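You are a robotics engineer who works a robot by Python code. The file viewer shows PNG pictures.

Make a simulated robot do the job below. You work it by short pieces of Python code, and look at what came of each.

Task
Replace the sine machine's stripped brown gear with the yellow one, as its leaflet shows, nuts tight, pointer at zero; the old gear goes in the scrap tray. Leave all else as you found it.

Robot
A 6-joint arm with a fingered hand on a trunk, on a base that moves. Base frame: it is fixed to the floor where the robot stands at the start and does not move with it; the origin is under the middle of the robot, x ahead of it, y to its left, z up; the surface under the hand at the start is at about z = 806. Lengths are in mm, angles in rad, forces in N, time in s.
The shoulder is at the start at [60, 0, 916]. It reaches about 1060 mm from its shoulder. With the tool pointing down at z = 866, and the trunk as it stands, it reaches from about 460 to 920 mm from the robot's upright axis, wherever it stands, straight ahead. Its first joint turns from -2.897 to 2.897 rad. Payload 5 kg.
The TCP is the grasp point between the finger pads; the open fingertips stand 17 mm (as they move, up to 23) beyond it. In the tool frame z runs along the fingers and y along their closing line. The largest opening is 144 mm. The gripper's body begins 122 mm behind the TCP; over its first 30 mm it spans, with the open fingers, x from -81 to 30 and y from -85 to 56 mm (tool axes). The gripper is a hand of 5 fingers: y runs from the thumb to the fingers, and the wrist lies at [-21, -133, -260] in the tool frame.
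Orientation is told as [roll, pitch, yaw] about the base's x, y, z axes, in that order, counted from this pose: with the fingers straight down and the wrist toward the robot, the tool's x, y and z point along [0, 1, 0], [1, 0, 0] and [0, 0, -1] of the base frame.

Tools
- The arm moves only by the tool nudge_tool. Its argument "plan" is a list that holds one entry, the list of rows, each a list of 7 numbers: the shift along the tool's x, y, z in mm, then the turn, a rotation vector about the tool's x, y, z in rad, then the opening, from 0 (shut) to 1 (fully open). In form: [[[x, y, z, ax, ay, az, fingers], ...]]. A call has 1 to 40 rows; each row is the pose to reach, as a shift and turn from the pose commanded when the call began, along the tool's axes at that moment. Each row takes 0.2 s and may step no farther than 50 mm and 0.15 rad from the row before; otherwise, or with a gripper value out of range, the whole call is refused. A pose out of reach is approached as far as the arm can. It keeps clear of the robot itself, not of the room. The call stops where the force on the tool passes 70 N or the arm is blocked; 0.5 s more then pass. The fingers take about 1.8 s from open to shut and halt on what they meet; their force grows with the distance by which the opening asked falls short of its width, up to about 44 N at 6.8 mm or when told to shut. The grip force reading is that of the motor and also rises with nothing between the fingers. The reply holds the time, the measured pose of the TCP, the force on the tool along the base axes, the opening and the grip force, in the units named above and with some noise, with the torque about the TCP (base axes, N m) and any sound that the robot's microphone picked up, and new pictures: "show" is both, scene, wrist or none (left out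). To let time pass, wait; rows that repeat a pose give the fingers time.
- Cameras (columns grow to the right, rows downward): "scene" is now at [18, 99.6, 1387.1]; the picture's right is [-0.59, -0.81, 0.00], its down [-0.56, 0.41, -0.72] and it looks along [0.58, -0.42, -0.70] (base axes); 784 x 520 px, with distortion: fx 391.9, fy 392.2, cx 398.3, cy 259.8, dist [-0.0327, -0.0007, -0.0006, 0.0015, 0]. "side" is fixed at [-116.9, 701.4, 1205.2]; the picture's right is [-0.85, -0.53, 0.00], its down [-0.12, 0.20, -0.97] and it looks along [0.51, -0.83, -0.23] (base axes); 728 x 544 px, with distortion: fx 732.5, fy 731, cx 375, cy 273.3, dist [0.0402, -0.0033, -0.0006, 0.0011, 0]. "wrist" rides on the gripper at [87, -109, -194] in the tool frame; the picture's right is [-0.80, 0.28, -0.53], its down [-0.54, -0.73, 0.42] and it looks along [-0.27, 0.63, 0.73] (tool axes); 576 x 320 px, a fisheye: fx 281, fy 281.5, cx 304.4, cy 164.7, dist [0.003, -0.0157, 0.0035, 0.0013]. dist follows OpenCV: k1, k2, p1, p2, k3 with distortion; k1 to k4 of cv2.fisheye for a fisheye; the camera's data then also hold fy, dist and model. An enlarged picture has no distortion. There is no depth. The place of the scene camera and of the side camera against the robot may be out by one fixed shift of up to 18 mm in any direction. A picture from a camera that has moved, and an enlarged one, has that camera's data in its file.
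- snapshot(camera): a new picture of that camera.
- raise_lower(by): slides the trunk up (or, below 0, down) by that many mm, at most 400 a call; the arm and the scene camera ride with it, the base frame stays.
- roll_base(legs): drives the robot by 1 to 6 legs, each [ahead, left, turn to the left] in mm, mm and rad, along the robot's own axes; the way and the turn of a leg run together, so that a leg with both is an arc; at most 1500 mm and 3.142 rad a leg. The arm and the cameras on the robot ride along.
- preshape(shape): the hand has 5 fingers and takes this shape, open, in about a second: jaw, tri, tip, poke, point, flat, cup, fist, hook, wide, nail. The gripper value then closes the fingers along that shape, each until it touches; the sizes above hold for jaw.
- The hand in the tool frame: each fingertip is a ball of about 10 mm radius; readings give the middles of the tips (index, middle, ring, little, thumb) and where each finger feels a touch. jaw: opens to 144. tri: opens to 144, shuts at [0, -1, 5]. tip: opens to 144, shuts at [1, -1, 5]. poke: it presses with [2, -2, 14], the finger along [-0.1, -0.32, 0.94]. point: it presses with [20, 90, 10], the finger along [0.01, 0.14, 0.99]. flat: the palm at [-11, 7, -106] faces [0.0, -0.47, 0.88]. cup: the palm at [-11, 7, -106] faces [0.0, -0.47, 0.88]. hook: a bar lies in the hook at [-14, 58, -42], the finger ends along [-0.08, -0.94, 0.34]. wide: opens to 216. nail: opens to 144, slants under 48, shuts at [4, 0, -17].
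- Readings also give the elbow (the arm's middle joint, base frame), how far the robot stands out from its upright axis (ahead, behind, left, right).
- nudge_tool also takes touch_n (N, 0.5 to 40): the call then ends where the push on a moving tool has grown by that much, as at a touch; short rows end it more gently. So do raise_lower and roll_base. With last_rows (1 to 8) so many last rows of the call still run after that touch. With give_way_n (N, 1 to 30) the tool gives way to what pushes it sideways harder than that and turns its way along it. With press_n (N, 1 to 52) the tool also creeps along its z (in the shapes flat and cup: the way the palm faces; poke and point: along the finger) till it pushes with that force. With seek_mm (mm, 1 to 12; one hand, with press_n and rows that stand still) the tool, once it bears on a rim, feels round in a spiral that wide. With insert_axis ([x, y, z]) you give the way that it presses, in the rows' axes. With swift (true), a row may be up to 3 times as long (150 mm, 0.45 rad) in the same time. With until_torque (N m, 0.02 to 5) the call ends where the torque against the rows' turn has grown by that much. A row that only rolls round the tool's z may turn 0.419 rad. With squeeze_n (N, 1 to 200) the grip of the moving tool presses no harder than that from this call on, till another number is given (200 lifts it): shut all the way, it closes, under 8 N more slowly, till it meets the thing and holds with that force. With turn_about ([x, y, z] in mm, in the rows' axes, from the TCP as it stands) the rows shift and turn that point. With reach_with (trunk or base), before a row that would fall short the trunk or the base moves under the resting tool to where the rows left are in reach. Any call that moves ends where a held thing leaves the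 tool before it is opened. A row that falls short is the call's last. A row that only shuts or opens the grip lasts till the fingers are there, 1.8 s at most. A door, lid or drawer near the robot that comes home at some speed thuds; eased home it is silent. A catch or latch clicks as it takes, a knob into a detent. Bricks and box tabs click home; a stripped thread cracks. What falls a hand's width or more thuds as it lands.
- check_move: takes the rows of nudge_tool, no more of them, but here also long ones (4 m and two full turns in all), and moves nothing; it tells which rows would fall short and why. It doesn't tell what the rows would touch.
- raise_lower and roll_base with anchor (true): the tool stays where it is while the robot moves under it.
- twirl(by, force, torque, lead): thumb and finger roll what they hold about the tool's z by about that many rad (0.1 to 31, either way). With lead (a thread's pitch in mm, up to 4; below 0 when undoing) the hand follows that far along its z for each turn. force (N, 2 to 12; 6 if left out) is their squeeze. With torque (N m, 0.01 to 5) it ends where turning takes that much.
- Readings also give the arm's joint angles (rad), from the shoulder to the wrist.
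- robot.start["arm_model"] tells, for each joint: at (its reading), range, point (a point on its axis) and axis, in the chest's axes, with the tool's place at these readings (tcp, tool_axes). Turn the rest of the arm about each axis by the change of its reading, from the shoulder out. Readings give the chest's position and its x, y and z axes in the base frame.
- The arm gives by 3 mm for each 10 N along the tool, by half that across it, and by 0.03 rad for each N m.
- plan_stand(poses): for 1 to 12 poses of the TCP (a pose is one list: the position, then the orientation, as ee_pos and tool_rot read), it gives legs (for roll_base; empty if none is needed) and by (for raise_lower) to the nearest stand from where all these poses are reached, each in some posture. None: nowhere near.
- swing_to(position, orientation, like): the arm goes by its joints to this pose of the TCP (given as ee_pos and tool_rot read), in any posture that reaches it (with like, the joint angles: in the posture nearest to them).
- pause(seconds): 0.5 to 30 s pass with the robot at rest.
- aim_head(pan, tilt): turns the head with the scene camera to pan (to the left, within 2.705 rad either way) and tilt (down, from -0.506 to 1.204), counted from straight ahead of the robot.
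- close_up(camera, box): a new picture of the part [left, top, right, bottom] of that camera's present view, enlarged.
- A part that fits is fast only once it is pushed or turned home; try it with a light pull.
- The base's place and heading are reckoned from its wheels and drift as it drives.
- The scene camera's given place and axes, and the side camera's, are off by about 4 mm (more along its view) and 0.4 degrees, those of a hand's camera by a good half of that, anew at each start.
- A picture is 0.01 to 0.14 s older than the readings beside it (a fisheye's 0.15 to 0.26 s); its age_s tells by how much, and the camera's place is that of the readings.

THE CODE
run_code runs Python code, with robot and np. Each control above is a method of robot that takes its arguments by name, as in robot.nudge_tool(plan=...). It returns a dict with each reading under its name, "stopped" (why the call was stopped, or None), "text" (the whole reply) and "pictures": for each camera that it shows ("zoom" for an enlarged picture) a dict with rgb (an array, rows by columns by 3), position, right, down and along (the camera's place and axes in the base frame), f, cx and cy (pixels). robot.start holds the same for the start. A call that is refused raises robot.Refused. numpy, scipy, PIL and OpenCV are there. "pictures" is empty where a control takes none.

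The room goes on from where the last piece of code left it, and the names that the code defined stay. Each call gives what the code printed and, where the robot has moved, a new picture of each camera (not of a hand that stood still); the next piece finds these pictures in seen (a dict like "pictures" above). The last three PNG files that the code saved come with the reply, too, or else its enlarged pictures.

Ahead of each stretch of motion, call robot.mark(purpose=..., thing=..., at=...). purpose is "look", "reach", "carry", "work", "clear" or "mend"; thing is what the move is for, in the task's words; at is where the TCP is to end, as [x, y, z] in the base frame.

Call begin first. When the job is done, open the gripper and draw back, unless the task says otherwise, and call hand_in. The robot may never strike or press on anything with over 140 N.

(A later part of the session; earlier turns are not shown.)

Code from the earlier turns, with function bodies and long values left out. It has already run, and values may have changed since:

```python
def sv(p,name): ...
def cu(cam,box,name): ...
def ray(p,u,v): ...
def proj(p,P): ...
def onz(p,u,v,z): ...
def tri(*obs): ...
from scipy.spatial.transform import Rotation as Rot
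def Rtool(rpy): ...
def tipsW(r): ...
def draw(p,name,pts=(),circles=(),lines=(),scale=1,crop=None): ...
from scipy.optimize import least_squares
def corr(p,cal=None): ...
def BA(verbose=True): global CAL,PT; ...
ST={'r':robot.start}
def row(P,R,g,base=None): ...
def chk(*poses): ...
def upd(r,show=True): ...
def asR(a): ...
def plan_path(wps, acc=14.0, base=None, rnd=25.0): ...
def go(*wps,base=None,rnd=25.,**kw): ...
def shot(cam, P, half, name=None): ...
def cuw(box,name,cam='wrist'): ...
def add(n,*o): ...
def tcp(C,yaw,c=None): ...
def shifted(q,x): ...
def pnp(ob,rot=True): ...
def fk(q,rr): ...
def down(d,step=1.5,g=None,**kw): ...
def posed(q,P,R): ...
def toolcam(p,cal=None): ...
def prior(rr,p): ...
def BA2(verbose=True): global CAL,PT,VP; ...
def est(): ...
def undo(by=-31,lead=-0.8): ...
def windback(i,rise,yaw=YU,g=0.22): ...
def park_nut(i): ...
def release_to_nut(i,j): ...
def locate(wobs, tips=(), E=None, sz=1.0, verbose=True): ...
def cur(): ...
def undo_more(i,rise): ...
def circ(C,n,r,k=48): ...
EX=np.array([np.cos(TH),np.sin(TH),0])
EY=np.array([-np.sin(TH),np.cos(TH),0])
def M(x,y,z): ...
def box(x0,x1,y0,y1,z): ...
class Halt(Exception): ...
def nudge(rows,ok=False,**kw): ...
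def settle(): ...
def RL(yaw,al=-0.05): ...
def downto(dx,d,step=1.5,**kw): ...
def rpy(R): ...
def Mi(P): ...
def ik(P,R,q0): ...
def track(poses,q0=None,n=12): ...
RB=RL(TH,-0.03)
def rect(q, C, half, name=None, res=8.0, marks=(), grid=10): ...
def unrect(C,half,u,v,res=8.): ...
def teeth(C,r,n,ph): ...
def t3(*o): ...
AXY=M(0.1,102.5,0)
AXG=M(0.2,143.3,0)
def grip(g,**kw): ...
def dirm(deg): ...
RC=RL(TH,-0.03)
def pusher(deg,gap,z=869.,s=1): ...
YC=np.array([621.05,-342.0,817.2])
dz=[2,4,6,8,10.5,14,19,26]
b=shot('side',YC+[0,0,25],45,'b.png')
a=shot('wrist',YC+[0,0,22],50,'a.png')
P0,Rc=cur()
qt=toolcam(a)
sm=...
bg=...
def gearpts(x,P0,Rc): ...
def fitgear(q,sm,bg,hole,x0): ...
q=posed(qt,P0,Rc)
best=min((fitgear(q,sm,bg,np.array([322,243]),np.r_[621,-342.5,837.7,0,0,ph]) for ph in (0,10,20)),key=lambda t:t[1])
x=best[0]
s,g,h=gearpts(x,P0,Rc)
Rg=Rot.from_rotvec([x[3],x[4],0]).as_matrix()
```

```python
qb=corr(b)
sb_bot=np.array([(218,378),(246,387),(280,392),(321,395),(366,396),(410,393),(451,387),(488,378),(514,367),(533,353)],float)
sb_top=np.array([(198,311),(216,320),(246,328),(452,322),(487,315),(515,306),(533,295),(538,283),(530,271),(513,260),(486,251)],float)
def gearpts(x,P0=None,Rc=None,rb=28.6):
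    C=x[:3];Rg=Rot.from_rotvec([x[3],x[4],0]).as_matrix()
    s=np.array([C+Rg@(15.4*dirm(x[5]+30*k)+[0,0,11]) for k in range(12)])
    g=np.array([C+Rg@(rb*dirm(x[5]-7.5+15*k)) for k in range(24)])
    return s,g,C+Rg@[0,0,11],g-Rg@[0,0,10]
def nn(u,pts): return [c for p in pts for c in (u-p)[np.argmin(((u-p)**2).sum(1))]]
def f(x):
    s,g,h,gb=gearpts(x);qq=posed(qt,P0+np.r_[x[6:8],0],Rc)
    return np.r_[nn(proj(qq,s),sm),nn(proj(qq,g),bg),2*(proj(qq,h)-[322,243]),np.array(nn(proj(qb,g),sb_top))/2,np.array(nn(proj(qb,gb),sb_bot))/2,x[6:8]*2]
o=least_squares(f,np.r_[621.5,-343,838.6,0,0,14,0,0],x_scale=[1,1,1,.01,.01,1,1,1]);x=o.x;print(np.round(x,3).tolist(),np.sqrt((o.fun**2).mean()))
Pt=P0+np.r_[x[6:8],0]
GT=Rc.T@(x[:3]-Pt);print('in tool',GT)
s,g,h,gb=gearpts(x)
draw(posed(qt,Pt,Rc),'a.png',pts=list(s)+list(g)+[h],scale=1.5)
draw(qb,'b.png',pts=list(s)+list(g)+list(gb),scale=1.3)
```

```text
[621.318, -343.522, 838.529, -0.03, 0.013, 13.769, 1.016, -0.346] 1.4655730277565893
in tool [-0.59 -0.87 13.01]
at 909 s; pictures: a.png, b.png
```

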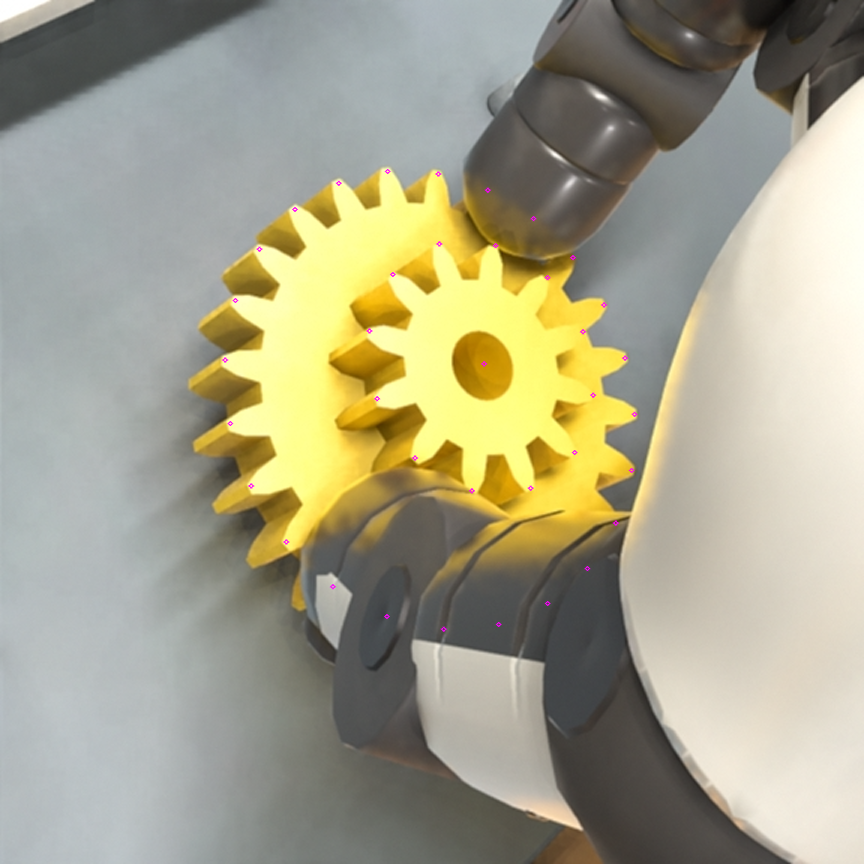

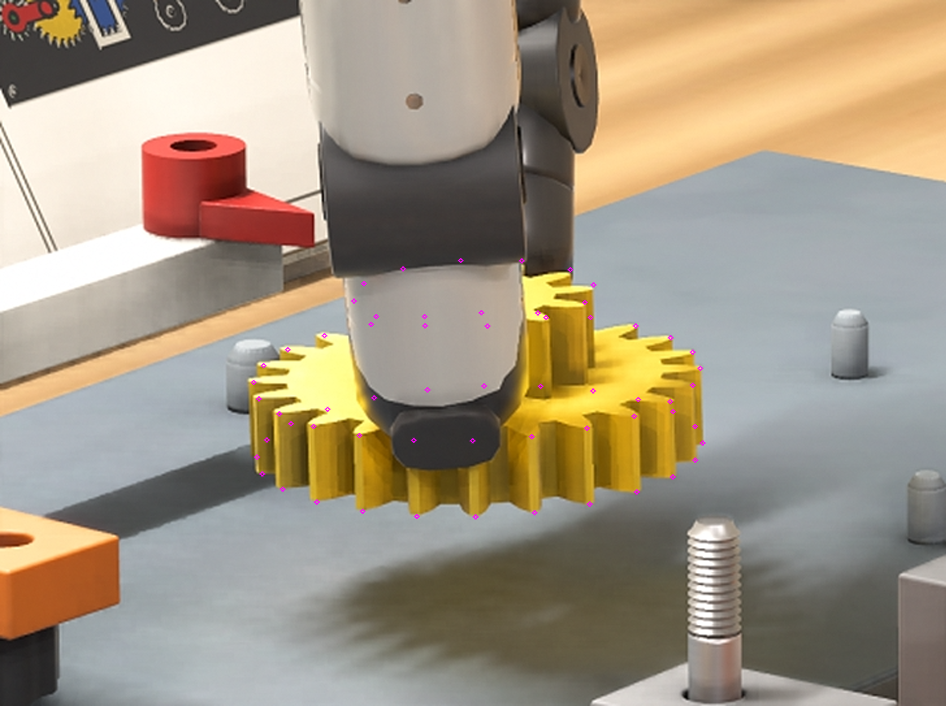

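```python
Rg=Rot.from_rotvec([x[3],x[4],0]).as_matrix()
Rz=lambda d:Rot.from_rotvec([0,0,np.radians(d)]).as_matrix()
RGT=Rc.T@Rg@Rz(x[5])      # gear frame in tool (x at a small tooth, machine angle)
RYG=Rz(67.5)@RGT.T
print(rpy(RYG))
Ph=tcp(np.r_[(AXY-6*EY)[:2],853],RYG,GT);print(Ph)
print(chk((Ph,rpy(RYG)),(Ph-[0,0,28],rpy(RYG))))
P0,Rc=cur()
r=go((P0+[-5,8,50],None,None,16),(Ph+[8,-14,38],RYG,None,24),(Ph,RYG,None,9),rnd=22)
settle();upd(ST['r'])
b=shot('side',np.r_[AXY[:2],842],50,'b.png');a=shot('wrist',np.r_[AXY[:2],835],75,'a.png');c=shot('scene',np.r_[AXY[:2],842],55,'c.png')
```

```text
[ 0.03  0.   -0.16]
[ 481.75 -122.89  866.02]
every row is in reach
fingertips at the last pose, as now bent (base frame): [[510.0, -126.0, 833.0], [478.0, -136.0, 919.0], [472.0, -159.0, 929.0], [467.0, -175.0, 935.0], [456.0, -117.0, 834.0]]
t 914.8 pos [484.8, -122.9, 864.0] rot [0.03, 0.001, -0.164] F [0.4, 0.2, -0.5] Tq [0.02, 0.01, 0.01] w 42.3 gf 13.6 stop None
    fingertips: [[1.2, 26.9, 3.5], [-11.9, -3.0, -83.1], [-35.7, -5.3, -93.0], [-52.4, -7.8, -100.2], [0.7, -27.3, 3.6]]
    touch: [[-1.9, 26.9, 15.5], -, -, -, [-2.3, -30.0, 15.4]]
    joints allow a turn about the tool's z of: [0.0, -1.92]
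settled [ 483.31 -122.78  865.22] mean F [0.33, -0.45, -0.16]
t 915.3 pos [484.7, -123.0, 864.2] rot [0.03, 0.001, -0.164] F [-0.8, -0.1, -0.7] Tq [-0.01, 0.0, 0.02] w 42.3 gf 14.2 stop None
    mean force: [0.33, -0.45, -0.16]
    fingertips: [[1.2, 26.9, 3.5], [-11.9, -3.0, -83.1], [-35.7, -5.3, -93.0], [-52.4, -7.8, -100.2], [0.7, -27.3, 3.6]]
    touch: [[-2.7, 27.4, 15.1], -, -, -, [-2.3, -29.9, 15.4]]
at 915 s; pictures: scene, wrist, side, b.png, a.png, c.png
```

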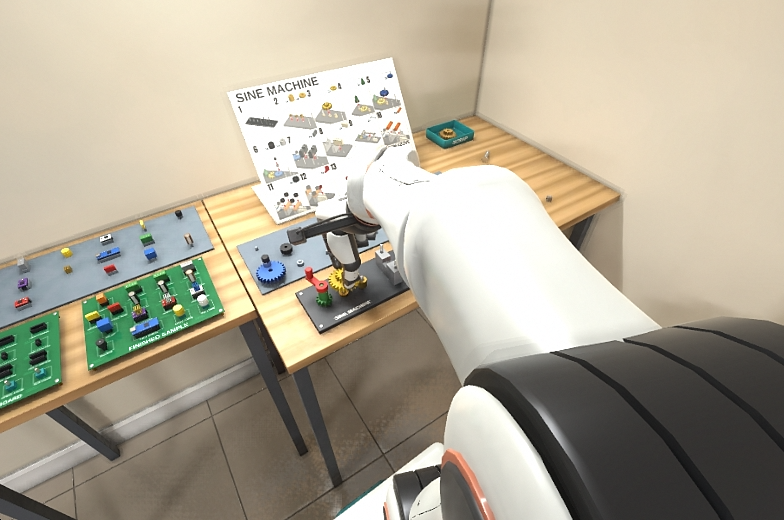

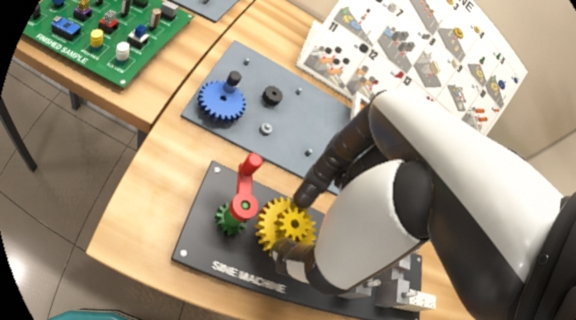

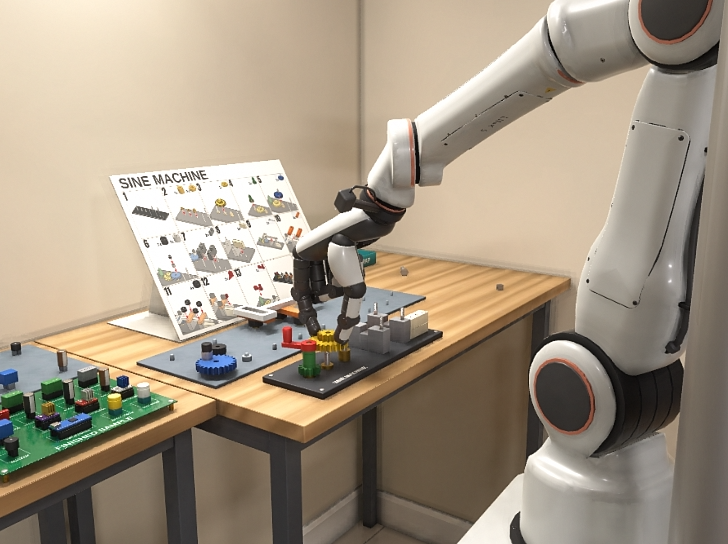

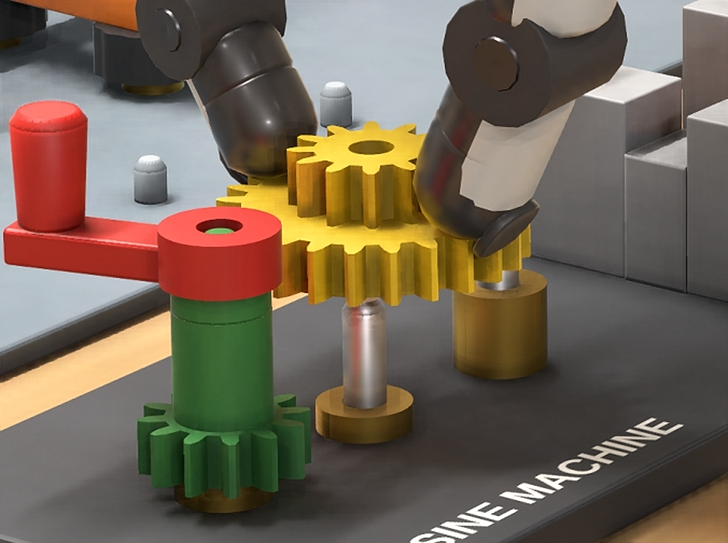

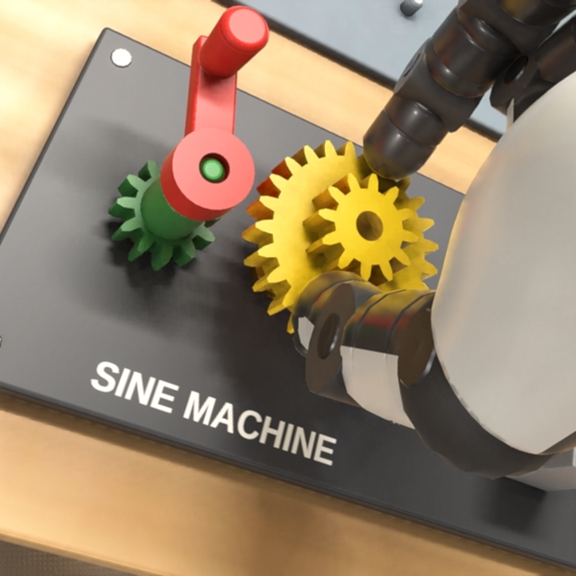

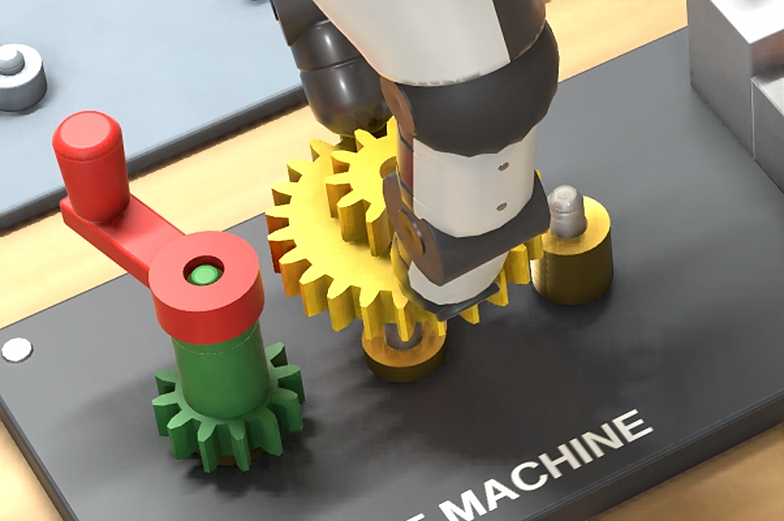

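```python
print(ST['r']['joint angles'])
E=est();P0,Rc=cur()
qq=posed(toolcam(a),P0,Rc)
for k in ['hub','green','rivBL']: print(k,PT[k],proj(qq,PT[k]),proj(corr(b),PT[k]),proj(corr(c),PT[k]))
print('axle',AXY,PT['pinY'],proj(corr(b),np.r_[AXY[:2],825]),proj(corr(b),np.r_[AXY[:2],816.4]),proj(corr(c),np.r_[AXY[:2],816.4]),proj(corr(c),PT['pinB']))
TP=locate([('hub',a,212,168),('rivBL',a,121,57.5)],(),(P0,Rc))
def gearnow(P,R):
    C=P+R@GT;G=R@RGT
    s=np.array([C+G@(15.4*dirm(30*k)+[0,0,11]) for k in range(12)])
    g=np.array([C+G@(28.6*dirm(-7.5+15*k)) for k in range(24)])
    return s,g,C+G@[0,0,11],g-G@[0,0,10],C-G@[0,0,10]
s,g,h,gb,hb=gearnow(*TP);print('hole bottom',hb,Mi(hb),'top',Mi(h),'axle',Mi(np.r_[AXY[:2],0]))
pin=teeth(np.r_[AXG[:2],826.4],15.4,12,15)
draw(posed(toolcam(a),*TP),'a.png',pts=list(s)+list(g)+[h]+pin,scale=1.6)
draw(corr(b),'b.png',pts=list(s)+list(g)+list(gb)+[h]+pin,circles=[(np.r_[AXY[:2],816.4],3.5),(np.r_[AXY[:2],834],3.5)],scale=1.4)
draw(corr(c),'c.png',pts=list(s)+list(g)+list(gb)+[h]+pin,circles=[(np.r_[AXY[:2],816.4],3.5)],scale=1.3)
```

```text
[0.41, -0.316, 0.0, 2.327, 0.187, 0.616, -0.641]
hub [482.92 -76.21 861.6 ] [213.32 164.84] [217.94 226.57] [204.06 275.15]
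green [483.07 -76.33 860.57] [212.5  165.83] [217.79 231.79] [204.93 277.93]
rivBL [530.45 -49.08 811.61] [121.14  55.38] [-81.3  486.56] [ 17.36 354.08]
axle [ 481.09 -116.97    0.  ] [ 481.09 -116.97  836.6 ] [363.8  356.86] [364.34 400.98] [405.79 340.85] [566.17 198.23]
shift [0.8  0.06 0.13] [0.13 0.13 0.15] res [ 0.34 -0.12 -0.38  0.08]
hole bottom [ 483.21 -122.77  842.33] [  2.47  96.79 842.33] top [  2.44  96.76 863.33] axle [  0.1 102.5   0. ]
at 915 s; pictures: a.png, b.png, c.png
```

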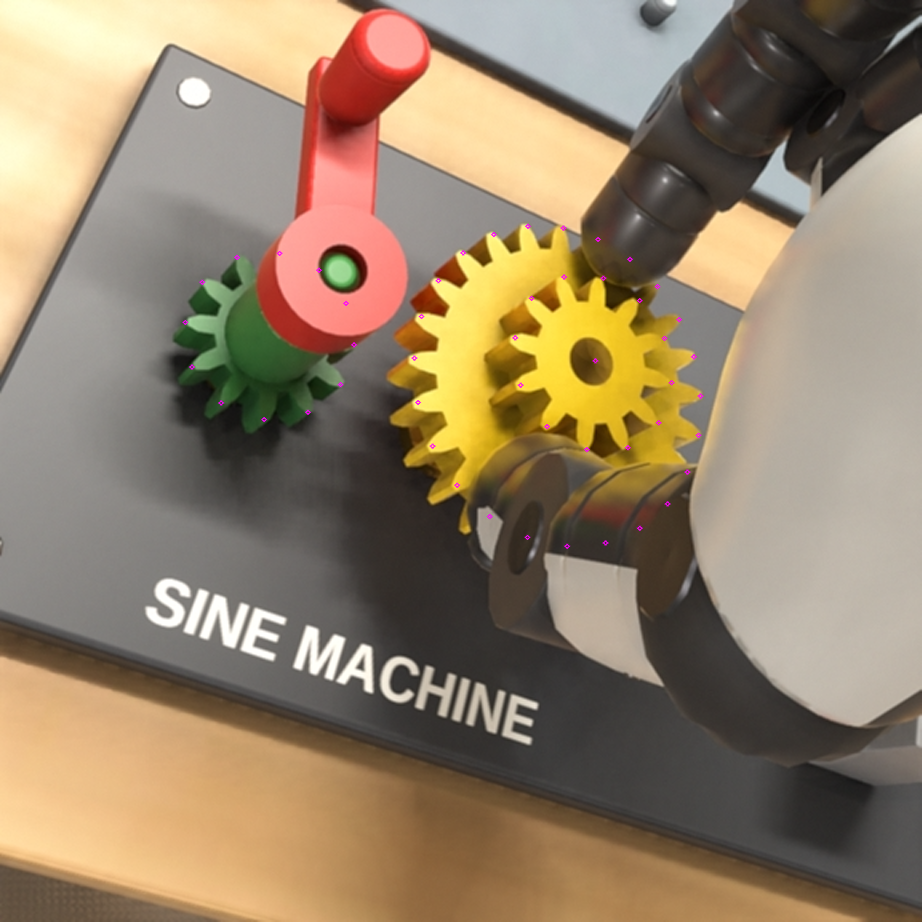

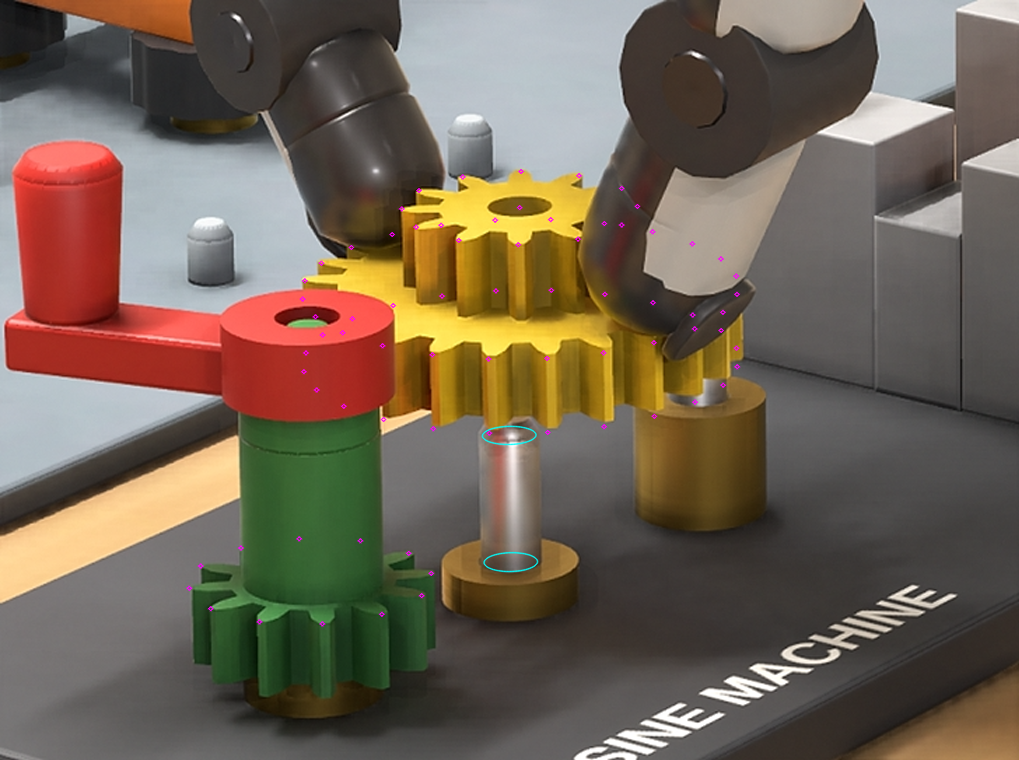

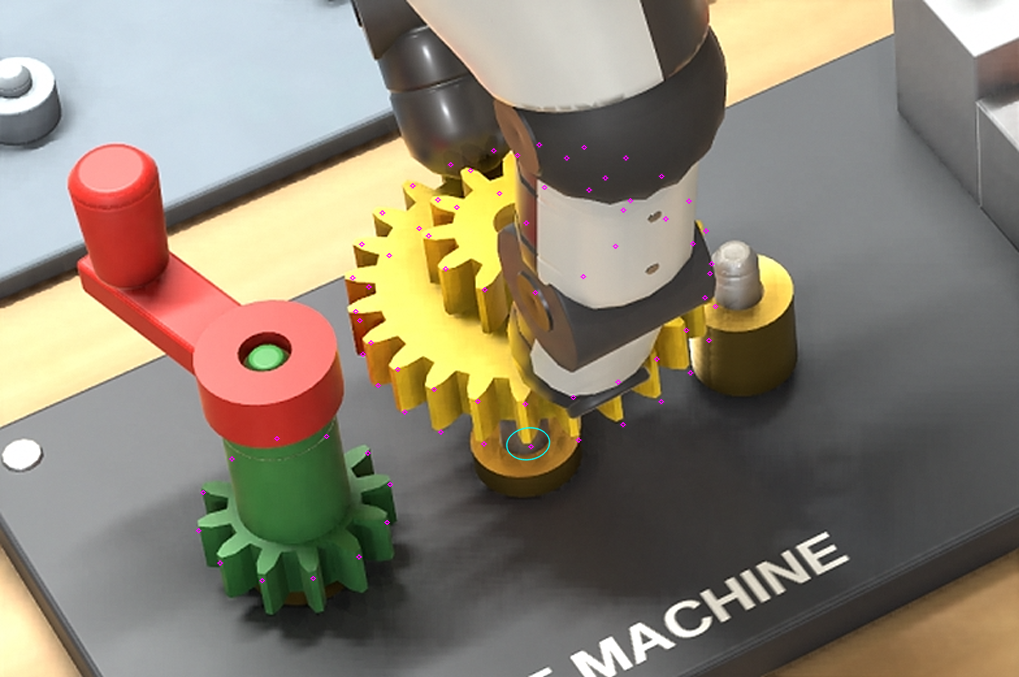

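```python
OFF=TP[0]-E[0]
d=-2.3*EX+5.4*EY
P0,Rc=cur()
r=nudge([row(P0+d*f-[0,0,z],Rc,ST['g'],(P0,Rc)) for f,z in ((0.25,1.5),(0.6,2.8),(0.9,3.5),(1,4))],touch_n=4)
settle()
b=shot('side',np.r_[AXY[:2],838],45,'b.png');a=shot('wrist',np.r_[AXY[:2],835],75,'a.png')
def showgear(TP):
    s,g,h,gb,hb=gearnow(*TP);print('hole bottom',Mi(hb),'top',Mi(h))
    draw(posed(toolcam(a),*TP),'a.png',pts=list(s)+list(g)+[h,PT['hub'],PT['rivBL']]+pin,scale=1.6)
    draw(corr(b),'b.png',pts=list(s)+list(g)+list(gb)+[h]+pin,scale=1.4)
showgear(cur())
```

```text
t 916.5 pos [483.2, -117.4, 861.5] rot [0.03, 0.001, -0.164] F [-0.6, 1.5, -0.7] Tq [-0.02, -0.01, 0.0] w 42.3 gf 14.0 stop None
    fingertips: [[1.2, 26.9, 3.5], [-11.9, -3.0, -83.1], [-35.7, -5.3, -93.0], [-52.4, -7.8, -100.2], [0.7, -27.3, 3.6]]
    touch: [[-2.9, 27.1, 14.8], -, -, -, [-2.8, -30.8, 14.8]]
    joints allow a turn about the tool's z of: [0.0, 0.0]
settled [ 481.91 -117.2   861.97] mean F [-0.16, -0.21, -0.17]
hole bottom [  0.04 102.22 838.95] top [  0.02 102.19 859.95]
at 917 s; pictures: scene, wrist, side, a.png, b.png
```

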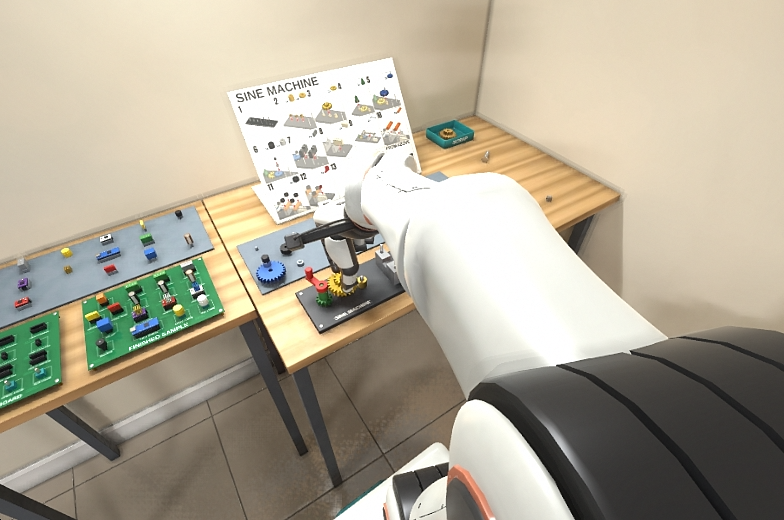

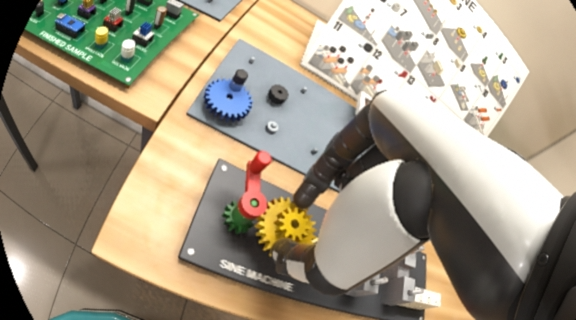

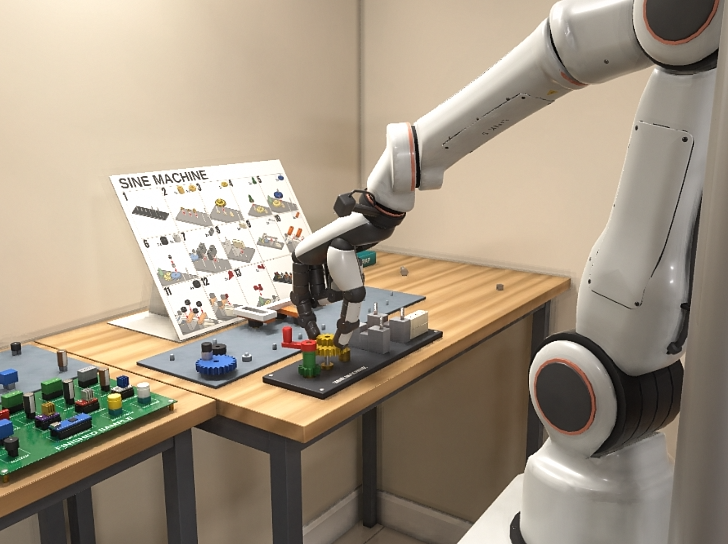

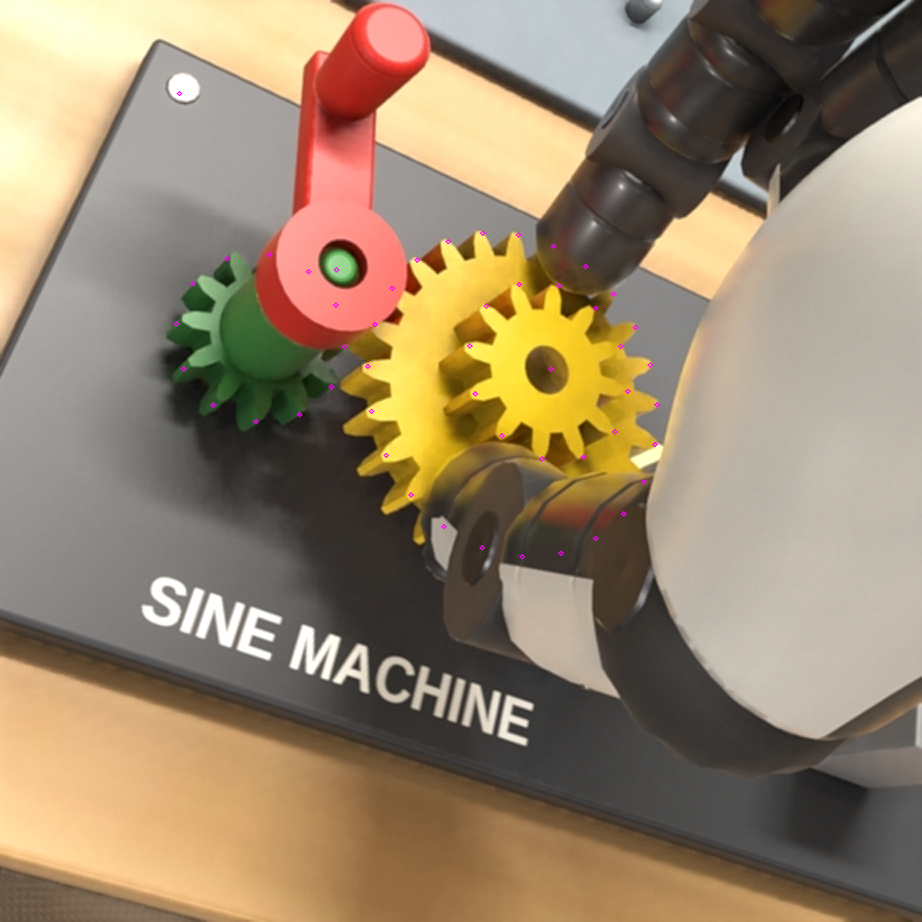

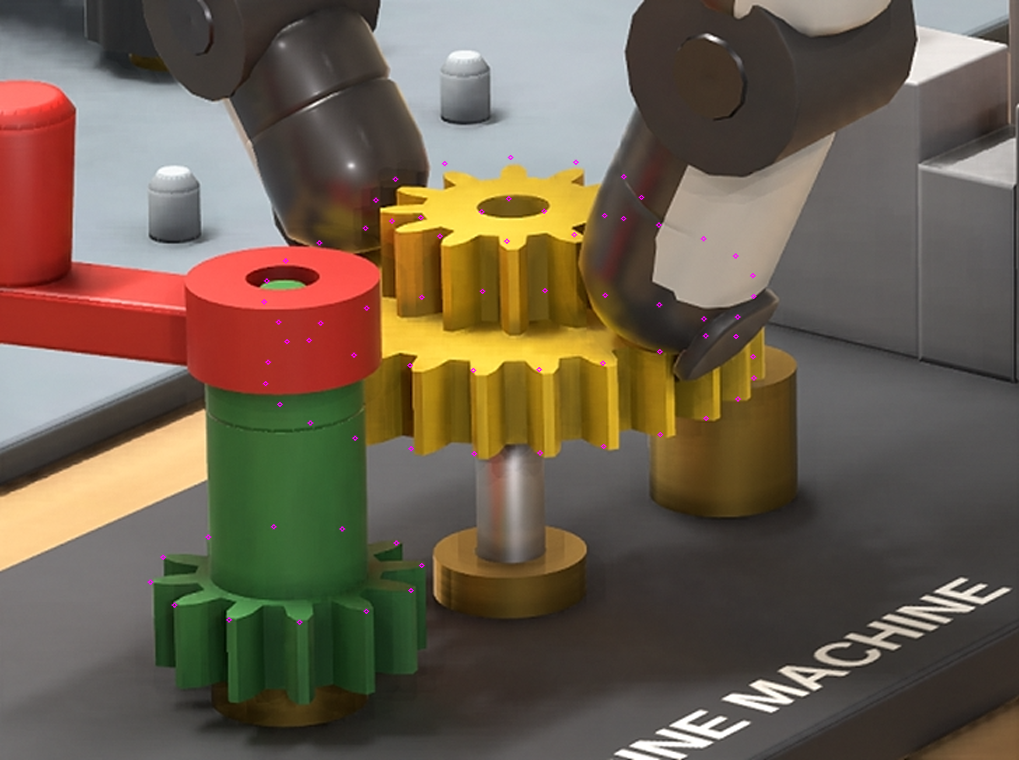

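```python
r=downto([0.45,0.15],24,1.6,touch_n=5)
settle()
b=shot('side',np.r_[AXY[:2],830],45,'b.png');a=shot('wrist',np.r_[AXY[:2],830],75,'a.png')
showgear(cur())
```

```text
t 920.8 pos [482.8, -118.6, 838.3] rot [0.028, -0.001, -0.164] F [1.9, -2.2, -0.4] Tq [-0.04, -0.01, 0.02] w 42.2 gf 14.3 stop stopped in row 15: the force on the tool changed by as much as was asked; the commanded pose now lies on the row's line, as far along as the tool got
    fingertips: [[0.0, 26.7, 4.0], [-11.9, -3.0, -83.1], [-35.7, -5.3, -93.0], [-52.4, -7.8, -100.2], [0.4, -26.8, 2.3]]
    touch: [[-3.3, 27.5, 14.4], -, -, -, [-2.7, -30.3, 15.0]]
    joints allow a turn about the tool's z of: [0.0, 0.0]
    stopped in row 15: the force on the tool changed by as much as was asked; the commanded pose now lies on the row's line, as far along as the tool got
settled [ 482.11 -117.63  838.76] mean F [1.88, -1.79, 0.46]
hole bottom [  0.29 101.76 815.74] top [  0.23 101.77 836.74]
at 921 s; pictures: scene, wrist, side, a.png, b.png
```

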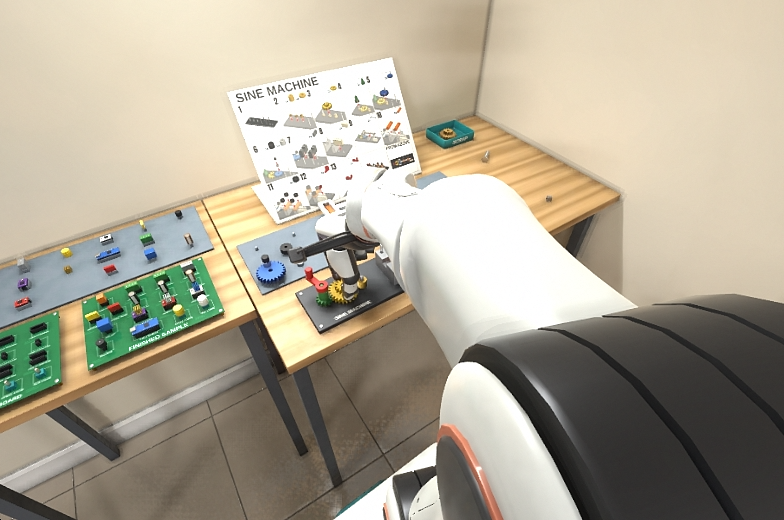

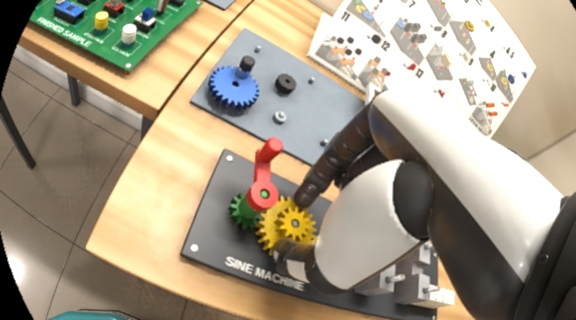

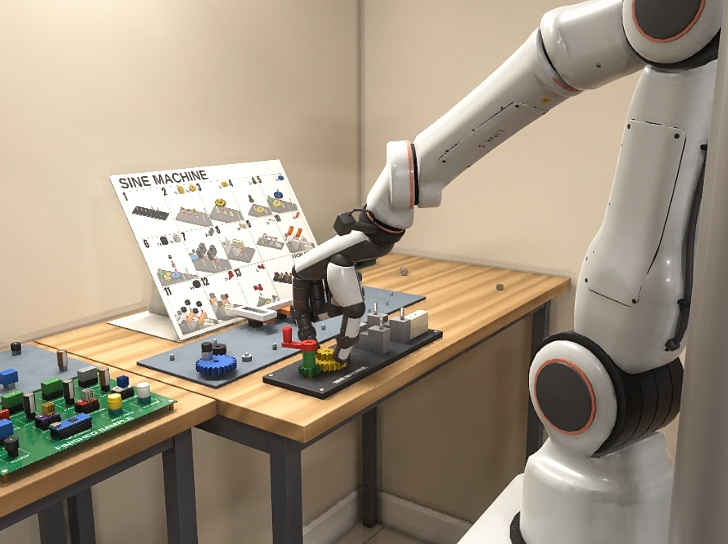

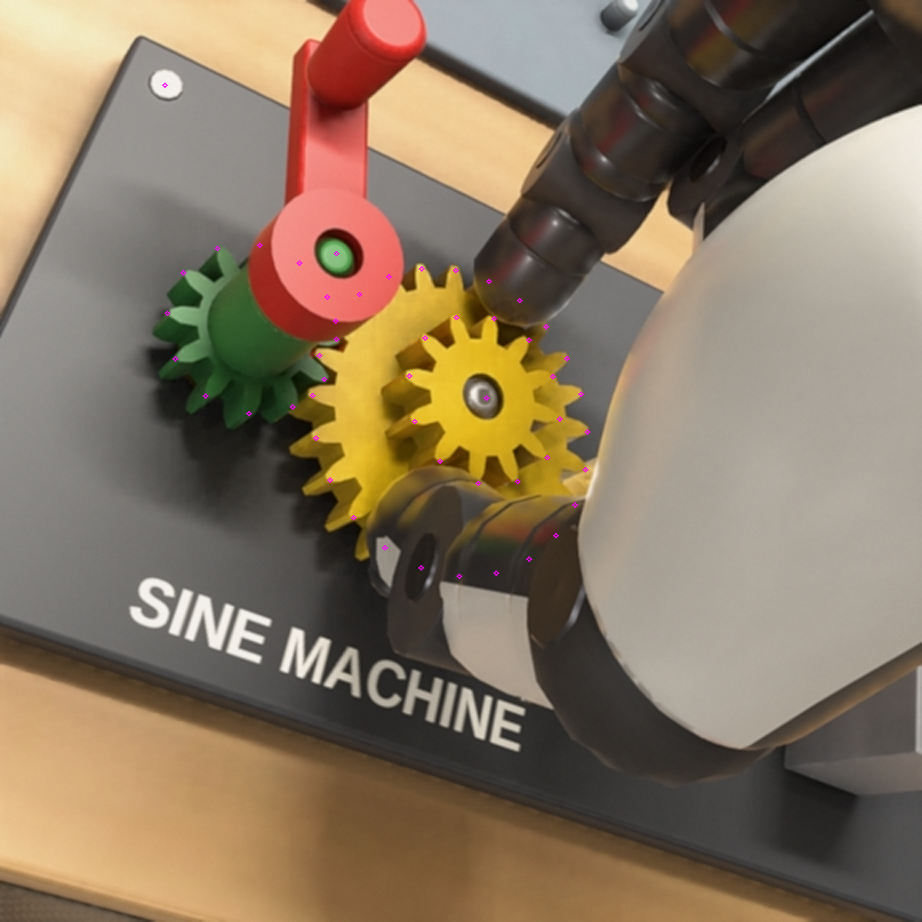

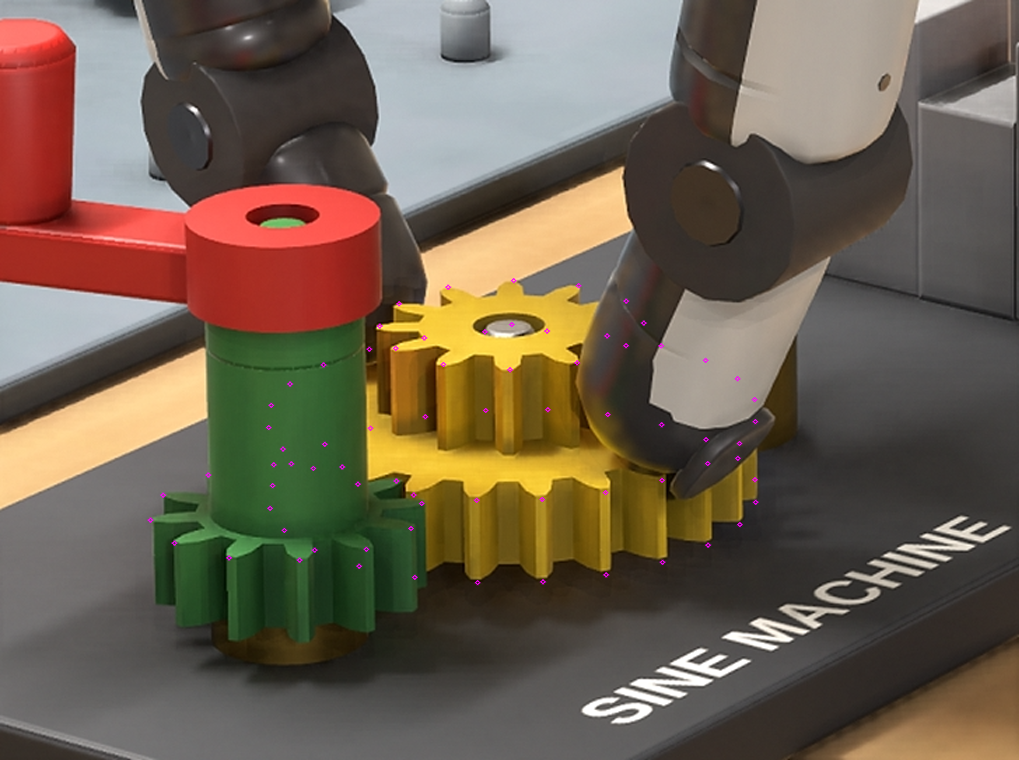

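```python
print(rpy(RC),rpy(RB))
IT=np.array([0.2,43.9,6.1])
pp=lambda d,gap=17.,z=870.:tcp(pusher(d,gap,z,-1),RB,IT)
for d in (16,-10,-40,-70,-90): print(d,pp(d),Mi(pp(d)+RB@[0.3,-45,3.8]))
print(chk((pp(16,24,896),rpy(RB)),*[(pp(d),rpy(RB)) for d in (16,-10,-40,-70,-90)],(pp(-90,22,900),rpy(RB))))
```

```text
[-0.   -0.03 -0.04] [-0.   -0.03 -0.04]
16 [467.07 -50.25 874.78] [-61.6  168.87 869.63]
-10 [474.87 -65.06 874.78] [-53.18 154.39 869.63]
-40 [474.79 -84.32 874.78] [-52.45 135.15 869.63]
-70 [ 465.09 -100.96  874.78] [-61.43 118.11 869.63]
-90 [ 454.47 -108.33  874.78] [-71.73 110.3  869.63]
every row is in reach
fingertips at the last pose, as now bent (base frame): [[487.0, -109.0, 901.0], [453.0, -120.0, 987.0], [450.0, -143.0, 997.0], [447.0, -159.0, 1004.0], [433.0, -107.0, 900.0]]
at 921 s; pictures: scene, wrist, side
```

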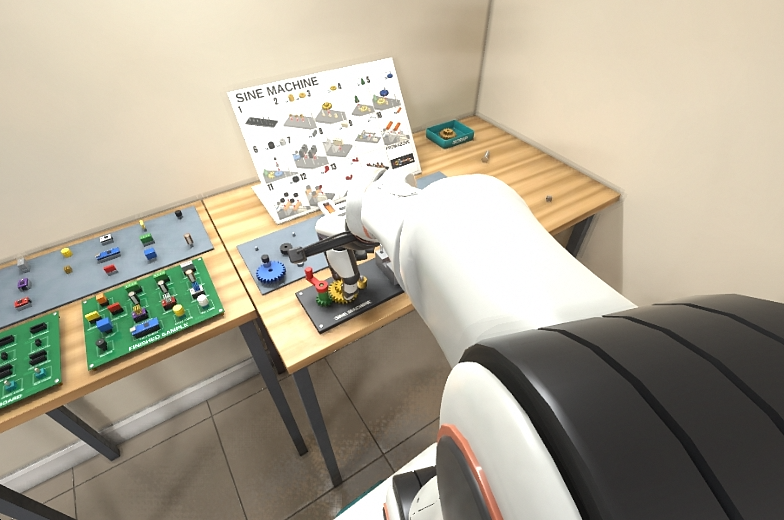

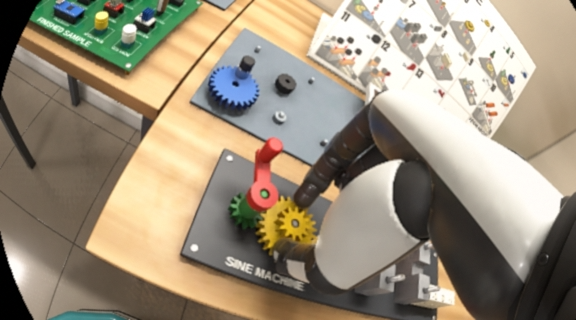

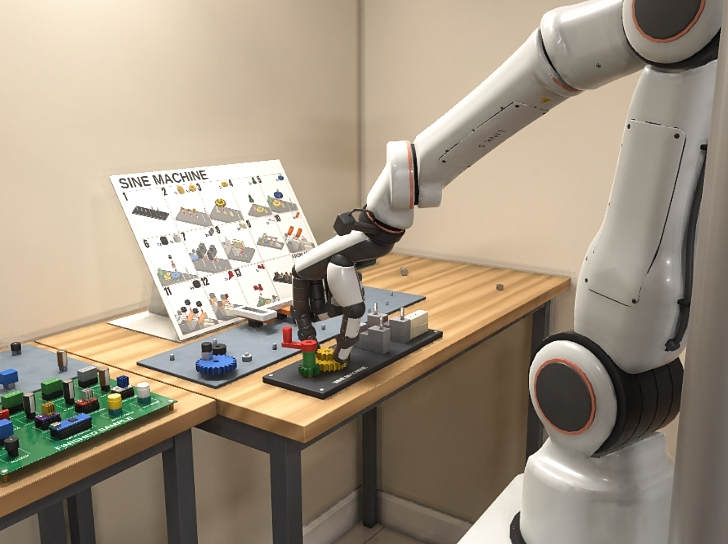

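```python
P0,Rc=cur()
robot.mark(purpose='clear',thing='yellow gear',at=[float(P0[0]),float(P0[1]),900])
grip(0.47)
robot.mark(purpose='reach',thing='crank handle',at=[float(v) for v in pp(16,23)])
P0,Rc=cur()
go((P0+[0,0,62],None,None,16),(pp(16,24,902),RB,None,20),(pp(16,23),RB,None,10),rnd=14)
settle()
b=shot('side',np.r_[AXG[:2],850],60,'b.png');a=shot('wrist',np.r_[AXG[:2],850],75,'a.png')
P0,Rc=cur();qq=posed(toolcam(a),P0,Rc)
draw(qq,'a.png',pts=[PT['hub'],PT['rivBL'],np.r_[(AXG+33.1*dirm(16))[:2],879],PT['pinY']]+teeth(np.r_[AXY[:2],837.4],15.4,12,7.5),scale=1.5)
```

```text
t 922.6 pos [482.1, -116.6, 837.5] rot [0.03, 0.001, -0.164] F [-0.1, 0.5, -0.2] Tq [-0.02, 0.01, 0.0] w 67.8 gf 0.0 stop None
    mean force: [1.07, -0.19, 0.3]
    fingertips: [[-0.5, 44.0, 6.4], [-11.7, -4.7, -67.1], [-35.4, -9.7, -78.7], [-51.1, -11.3, -88.6], [-0.8, -44.3, 4.1]]
    joints allow a turn about the tool's z of: [0.0, 0.0]
t 925.5 pos [465.2, -43.6, 873.8] rot [0.0, -0.029, -0.042] F [0.1, 0.6, 0.7] Tq [-0.02, -0.01, -0.04] w 67.7 gf 0.1 stop None
    fingertips: [[-0.5, 44.0, 6.4], [-11.7, -4.7, -67.1], [-35.4, -9.7, -78.7], [-51.1, -11.3, -88.6], [-0.8, -44.3, 4.1]]
    joints allow a turn about the tool's z of: [0.0, 0.0]
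settled [465.38 -43.41 874.99] mean F [0.16, -0.24, 0.27]
at 926 s; pictures: scene, wrist, side, b.png, a.png
```

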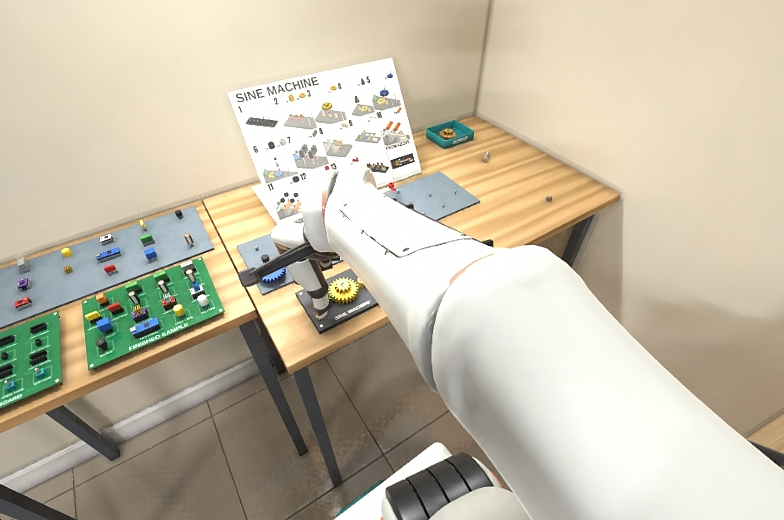

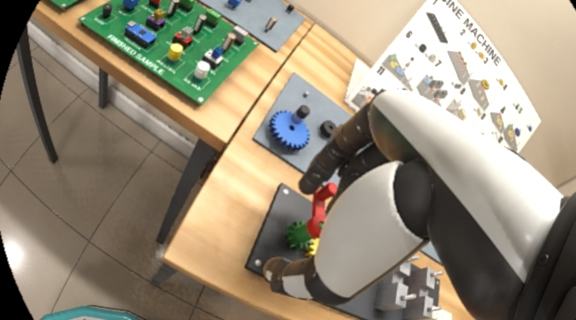

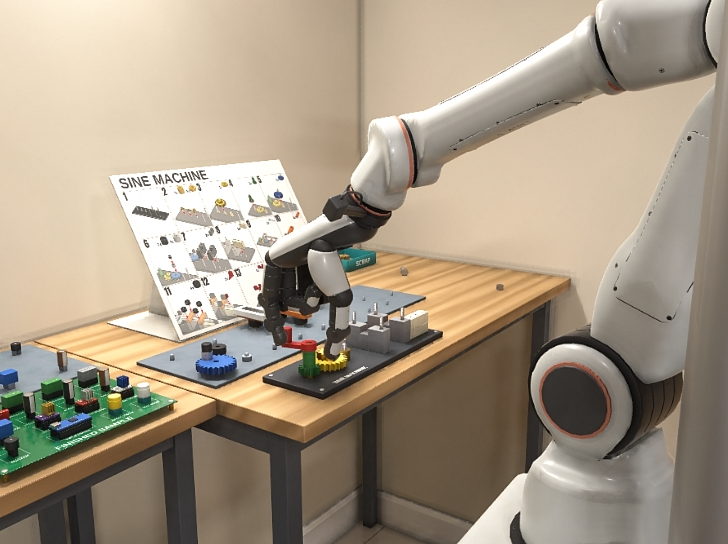

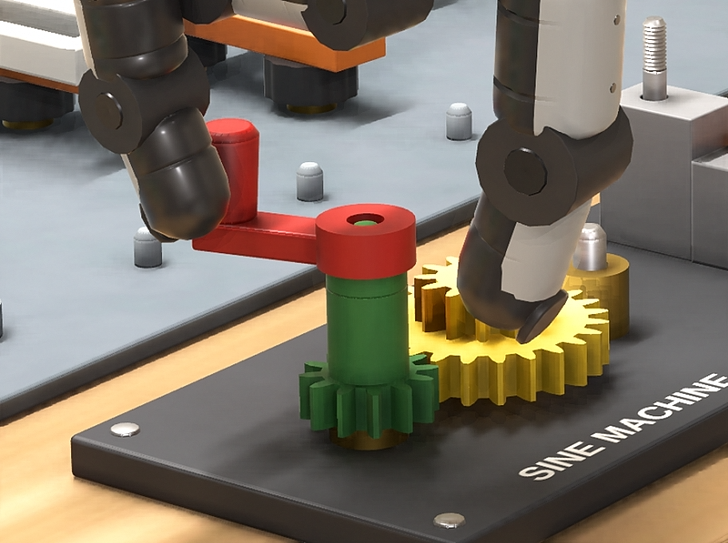

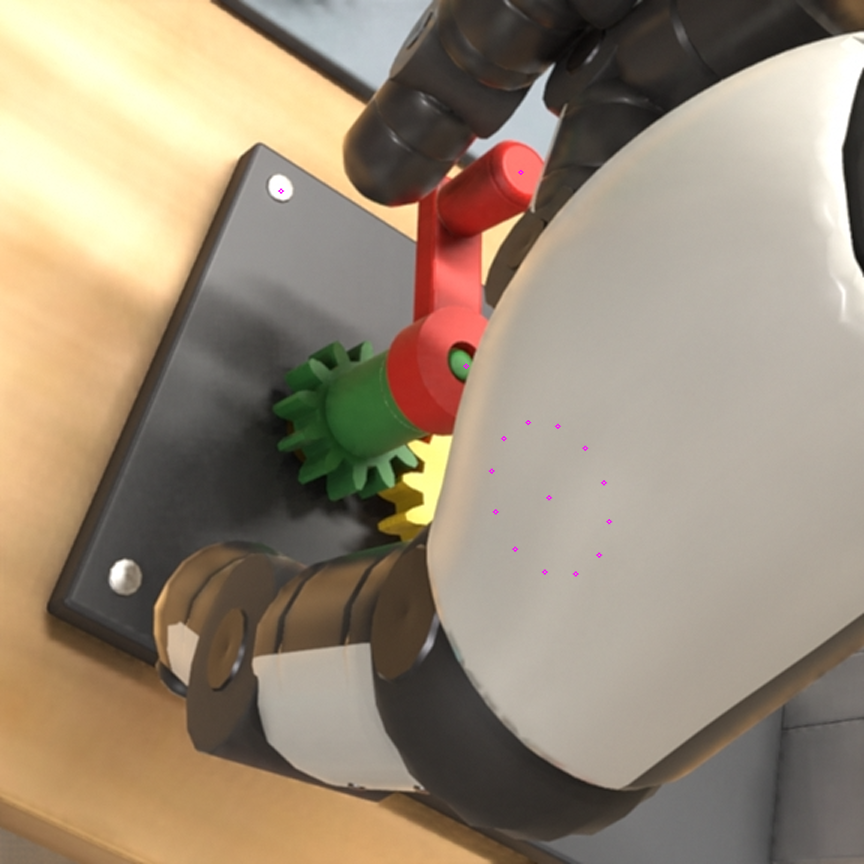

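```python
robot.mark(purpose='work',thing='crank',at=[float(v) for v in pp(-84)])
P0,Rc=cur()
degs=[22,16,11,5,-2,-9,-16,-23,-30,-37,-44,-51,-58,-64,-69,-74,-78,-81,-83,-84]
rows=[row(pp(16,20),RB,ST['g'],(P0,Rc))]+[row(pp(d),RB,ST['g'],(P0,Rc)) for d in degs[1:]]
r=nudge(rows,touch_n=8)
settle()
b=shot('side',np.r_[AXY[:2],850],60,'b.png');a=shot('wrist',np.r_[AXY[:2],850],75,'a.png');c=shot('scene',np.r_[AXY[:2],850],55,'c.png')
P0,Rc=cur();qq=posed(toolcam(a),P0,Rc)
hp=[np.r_[(AXG+33.1*dirm(d))[:2],879] for d in (-80,-90,-100)]
draw(qq,'a.png',pts=[PT['hub'],PT['rivBL'],PT['pinY']]+hp+teeth(np.r_[AXY[:2],837.4],15.4,12,0),scale=1.5)
draw(corr(b),'b.png',pts=[PT['hub'],PT['pinY']]+hp+teeth(np.r_[AXY[:2],837.4],15.4,12,0),scale=1.4)
draw(corr(c),'c.png',pts=[PT['hub'],PT['pinY']]+hp+teeth(np.r_[AXY[:2],837.4],15.4,12,0),scale=1.3)
```

```text
t 930.3 pos [458.9, -106.2, 875.4] rot [-0.002, -0.03, -0.042] F [-0.9, 1.0, 0.2] Tq [0.04, 0.02, 0.0] w 67.7 gf 0.1 stop None
    fingertips: [[-0.5, 44.0, 6.4], [-11.7, -4.7, -67.1], [-35.4, -9.7, -78.7], [-51.1, -11.3, -88.6], [-0.8, -44.3, 4.1]]
    joints allow a turn about the tool's z of: [0.0, -1.745]
settled [ 458.72 -106.51  875.52] mean F [0.15, -0.02, -0.2]
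at 931 s; pictures: scene, wrist, side, a.png, b.png, c.png
```

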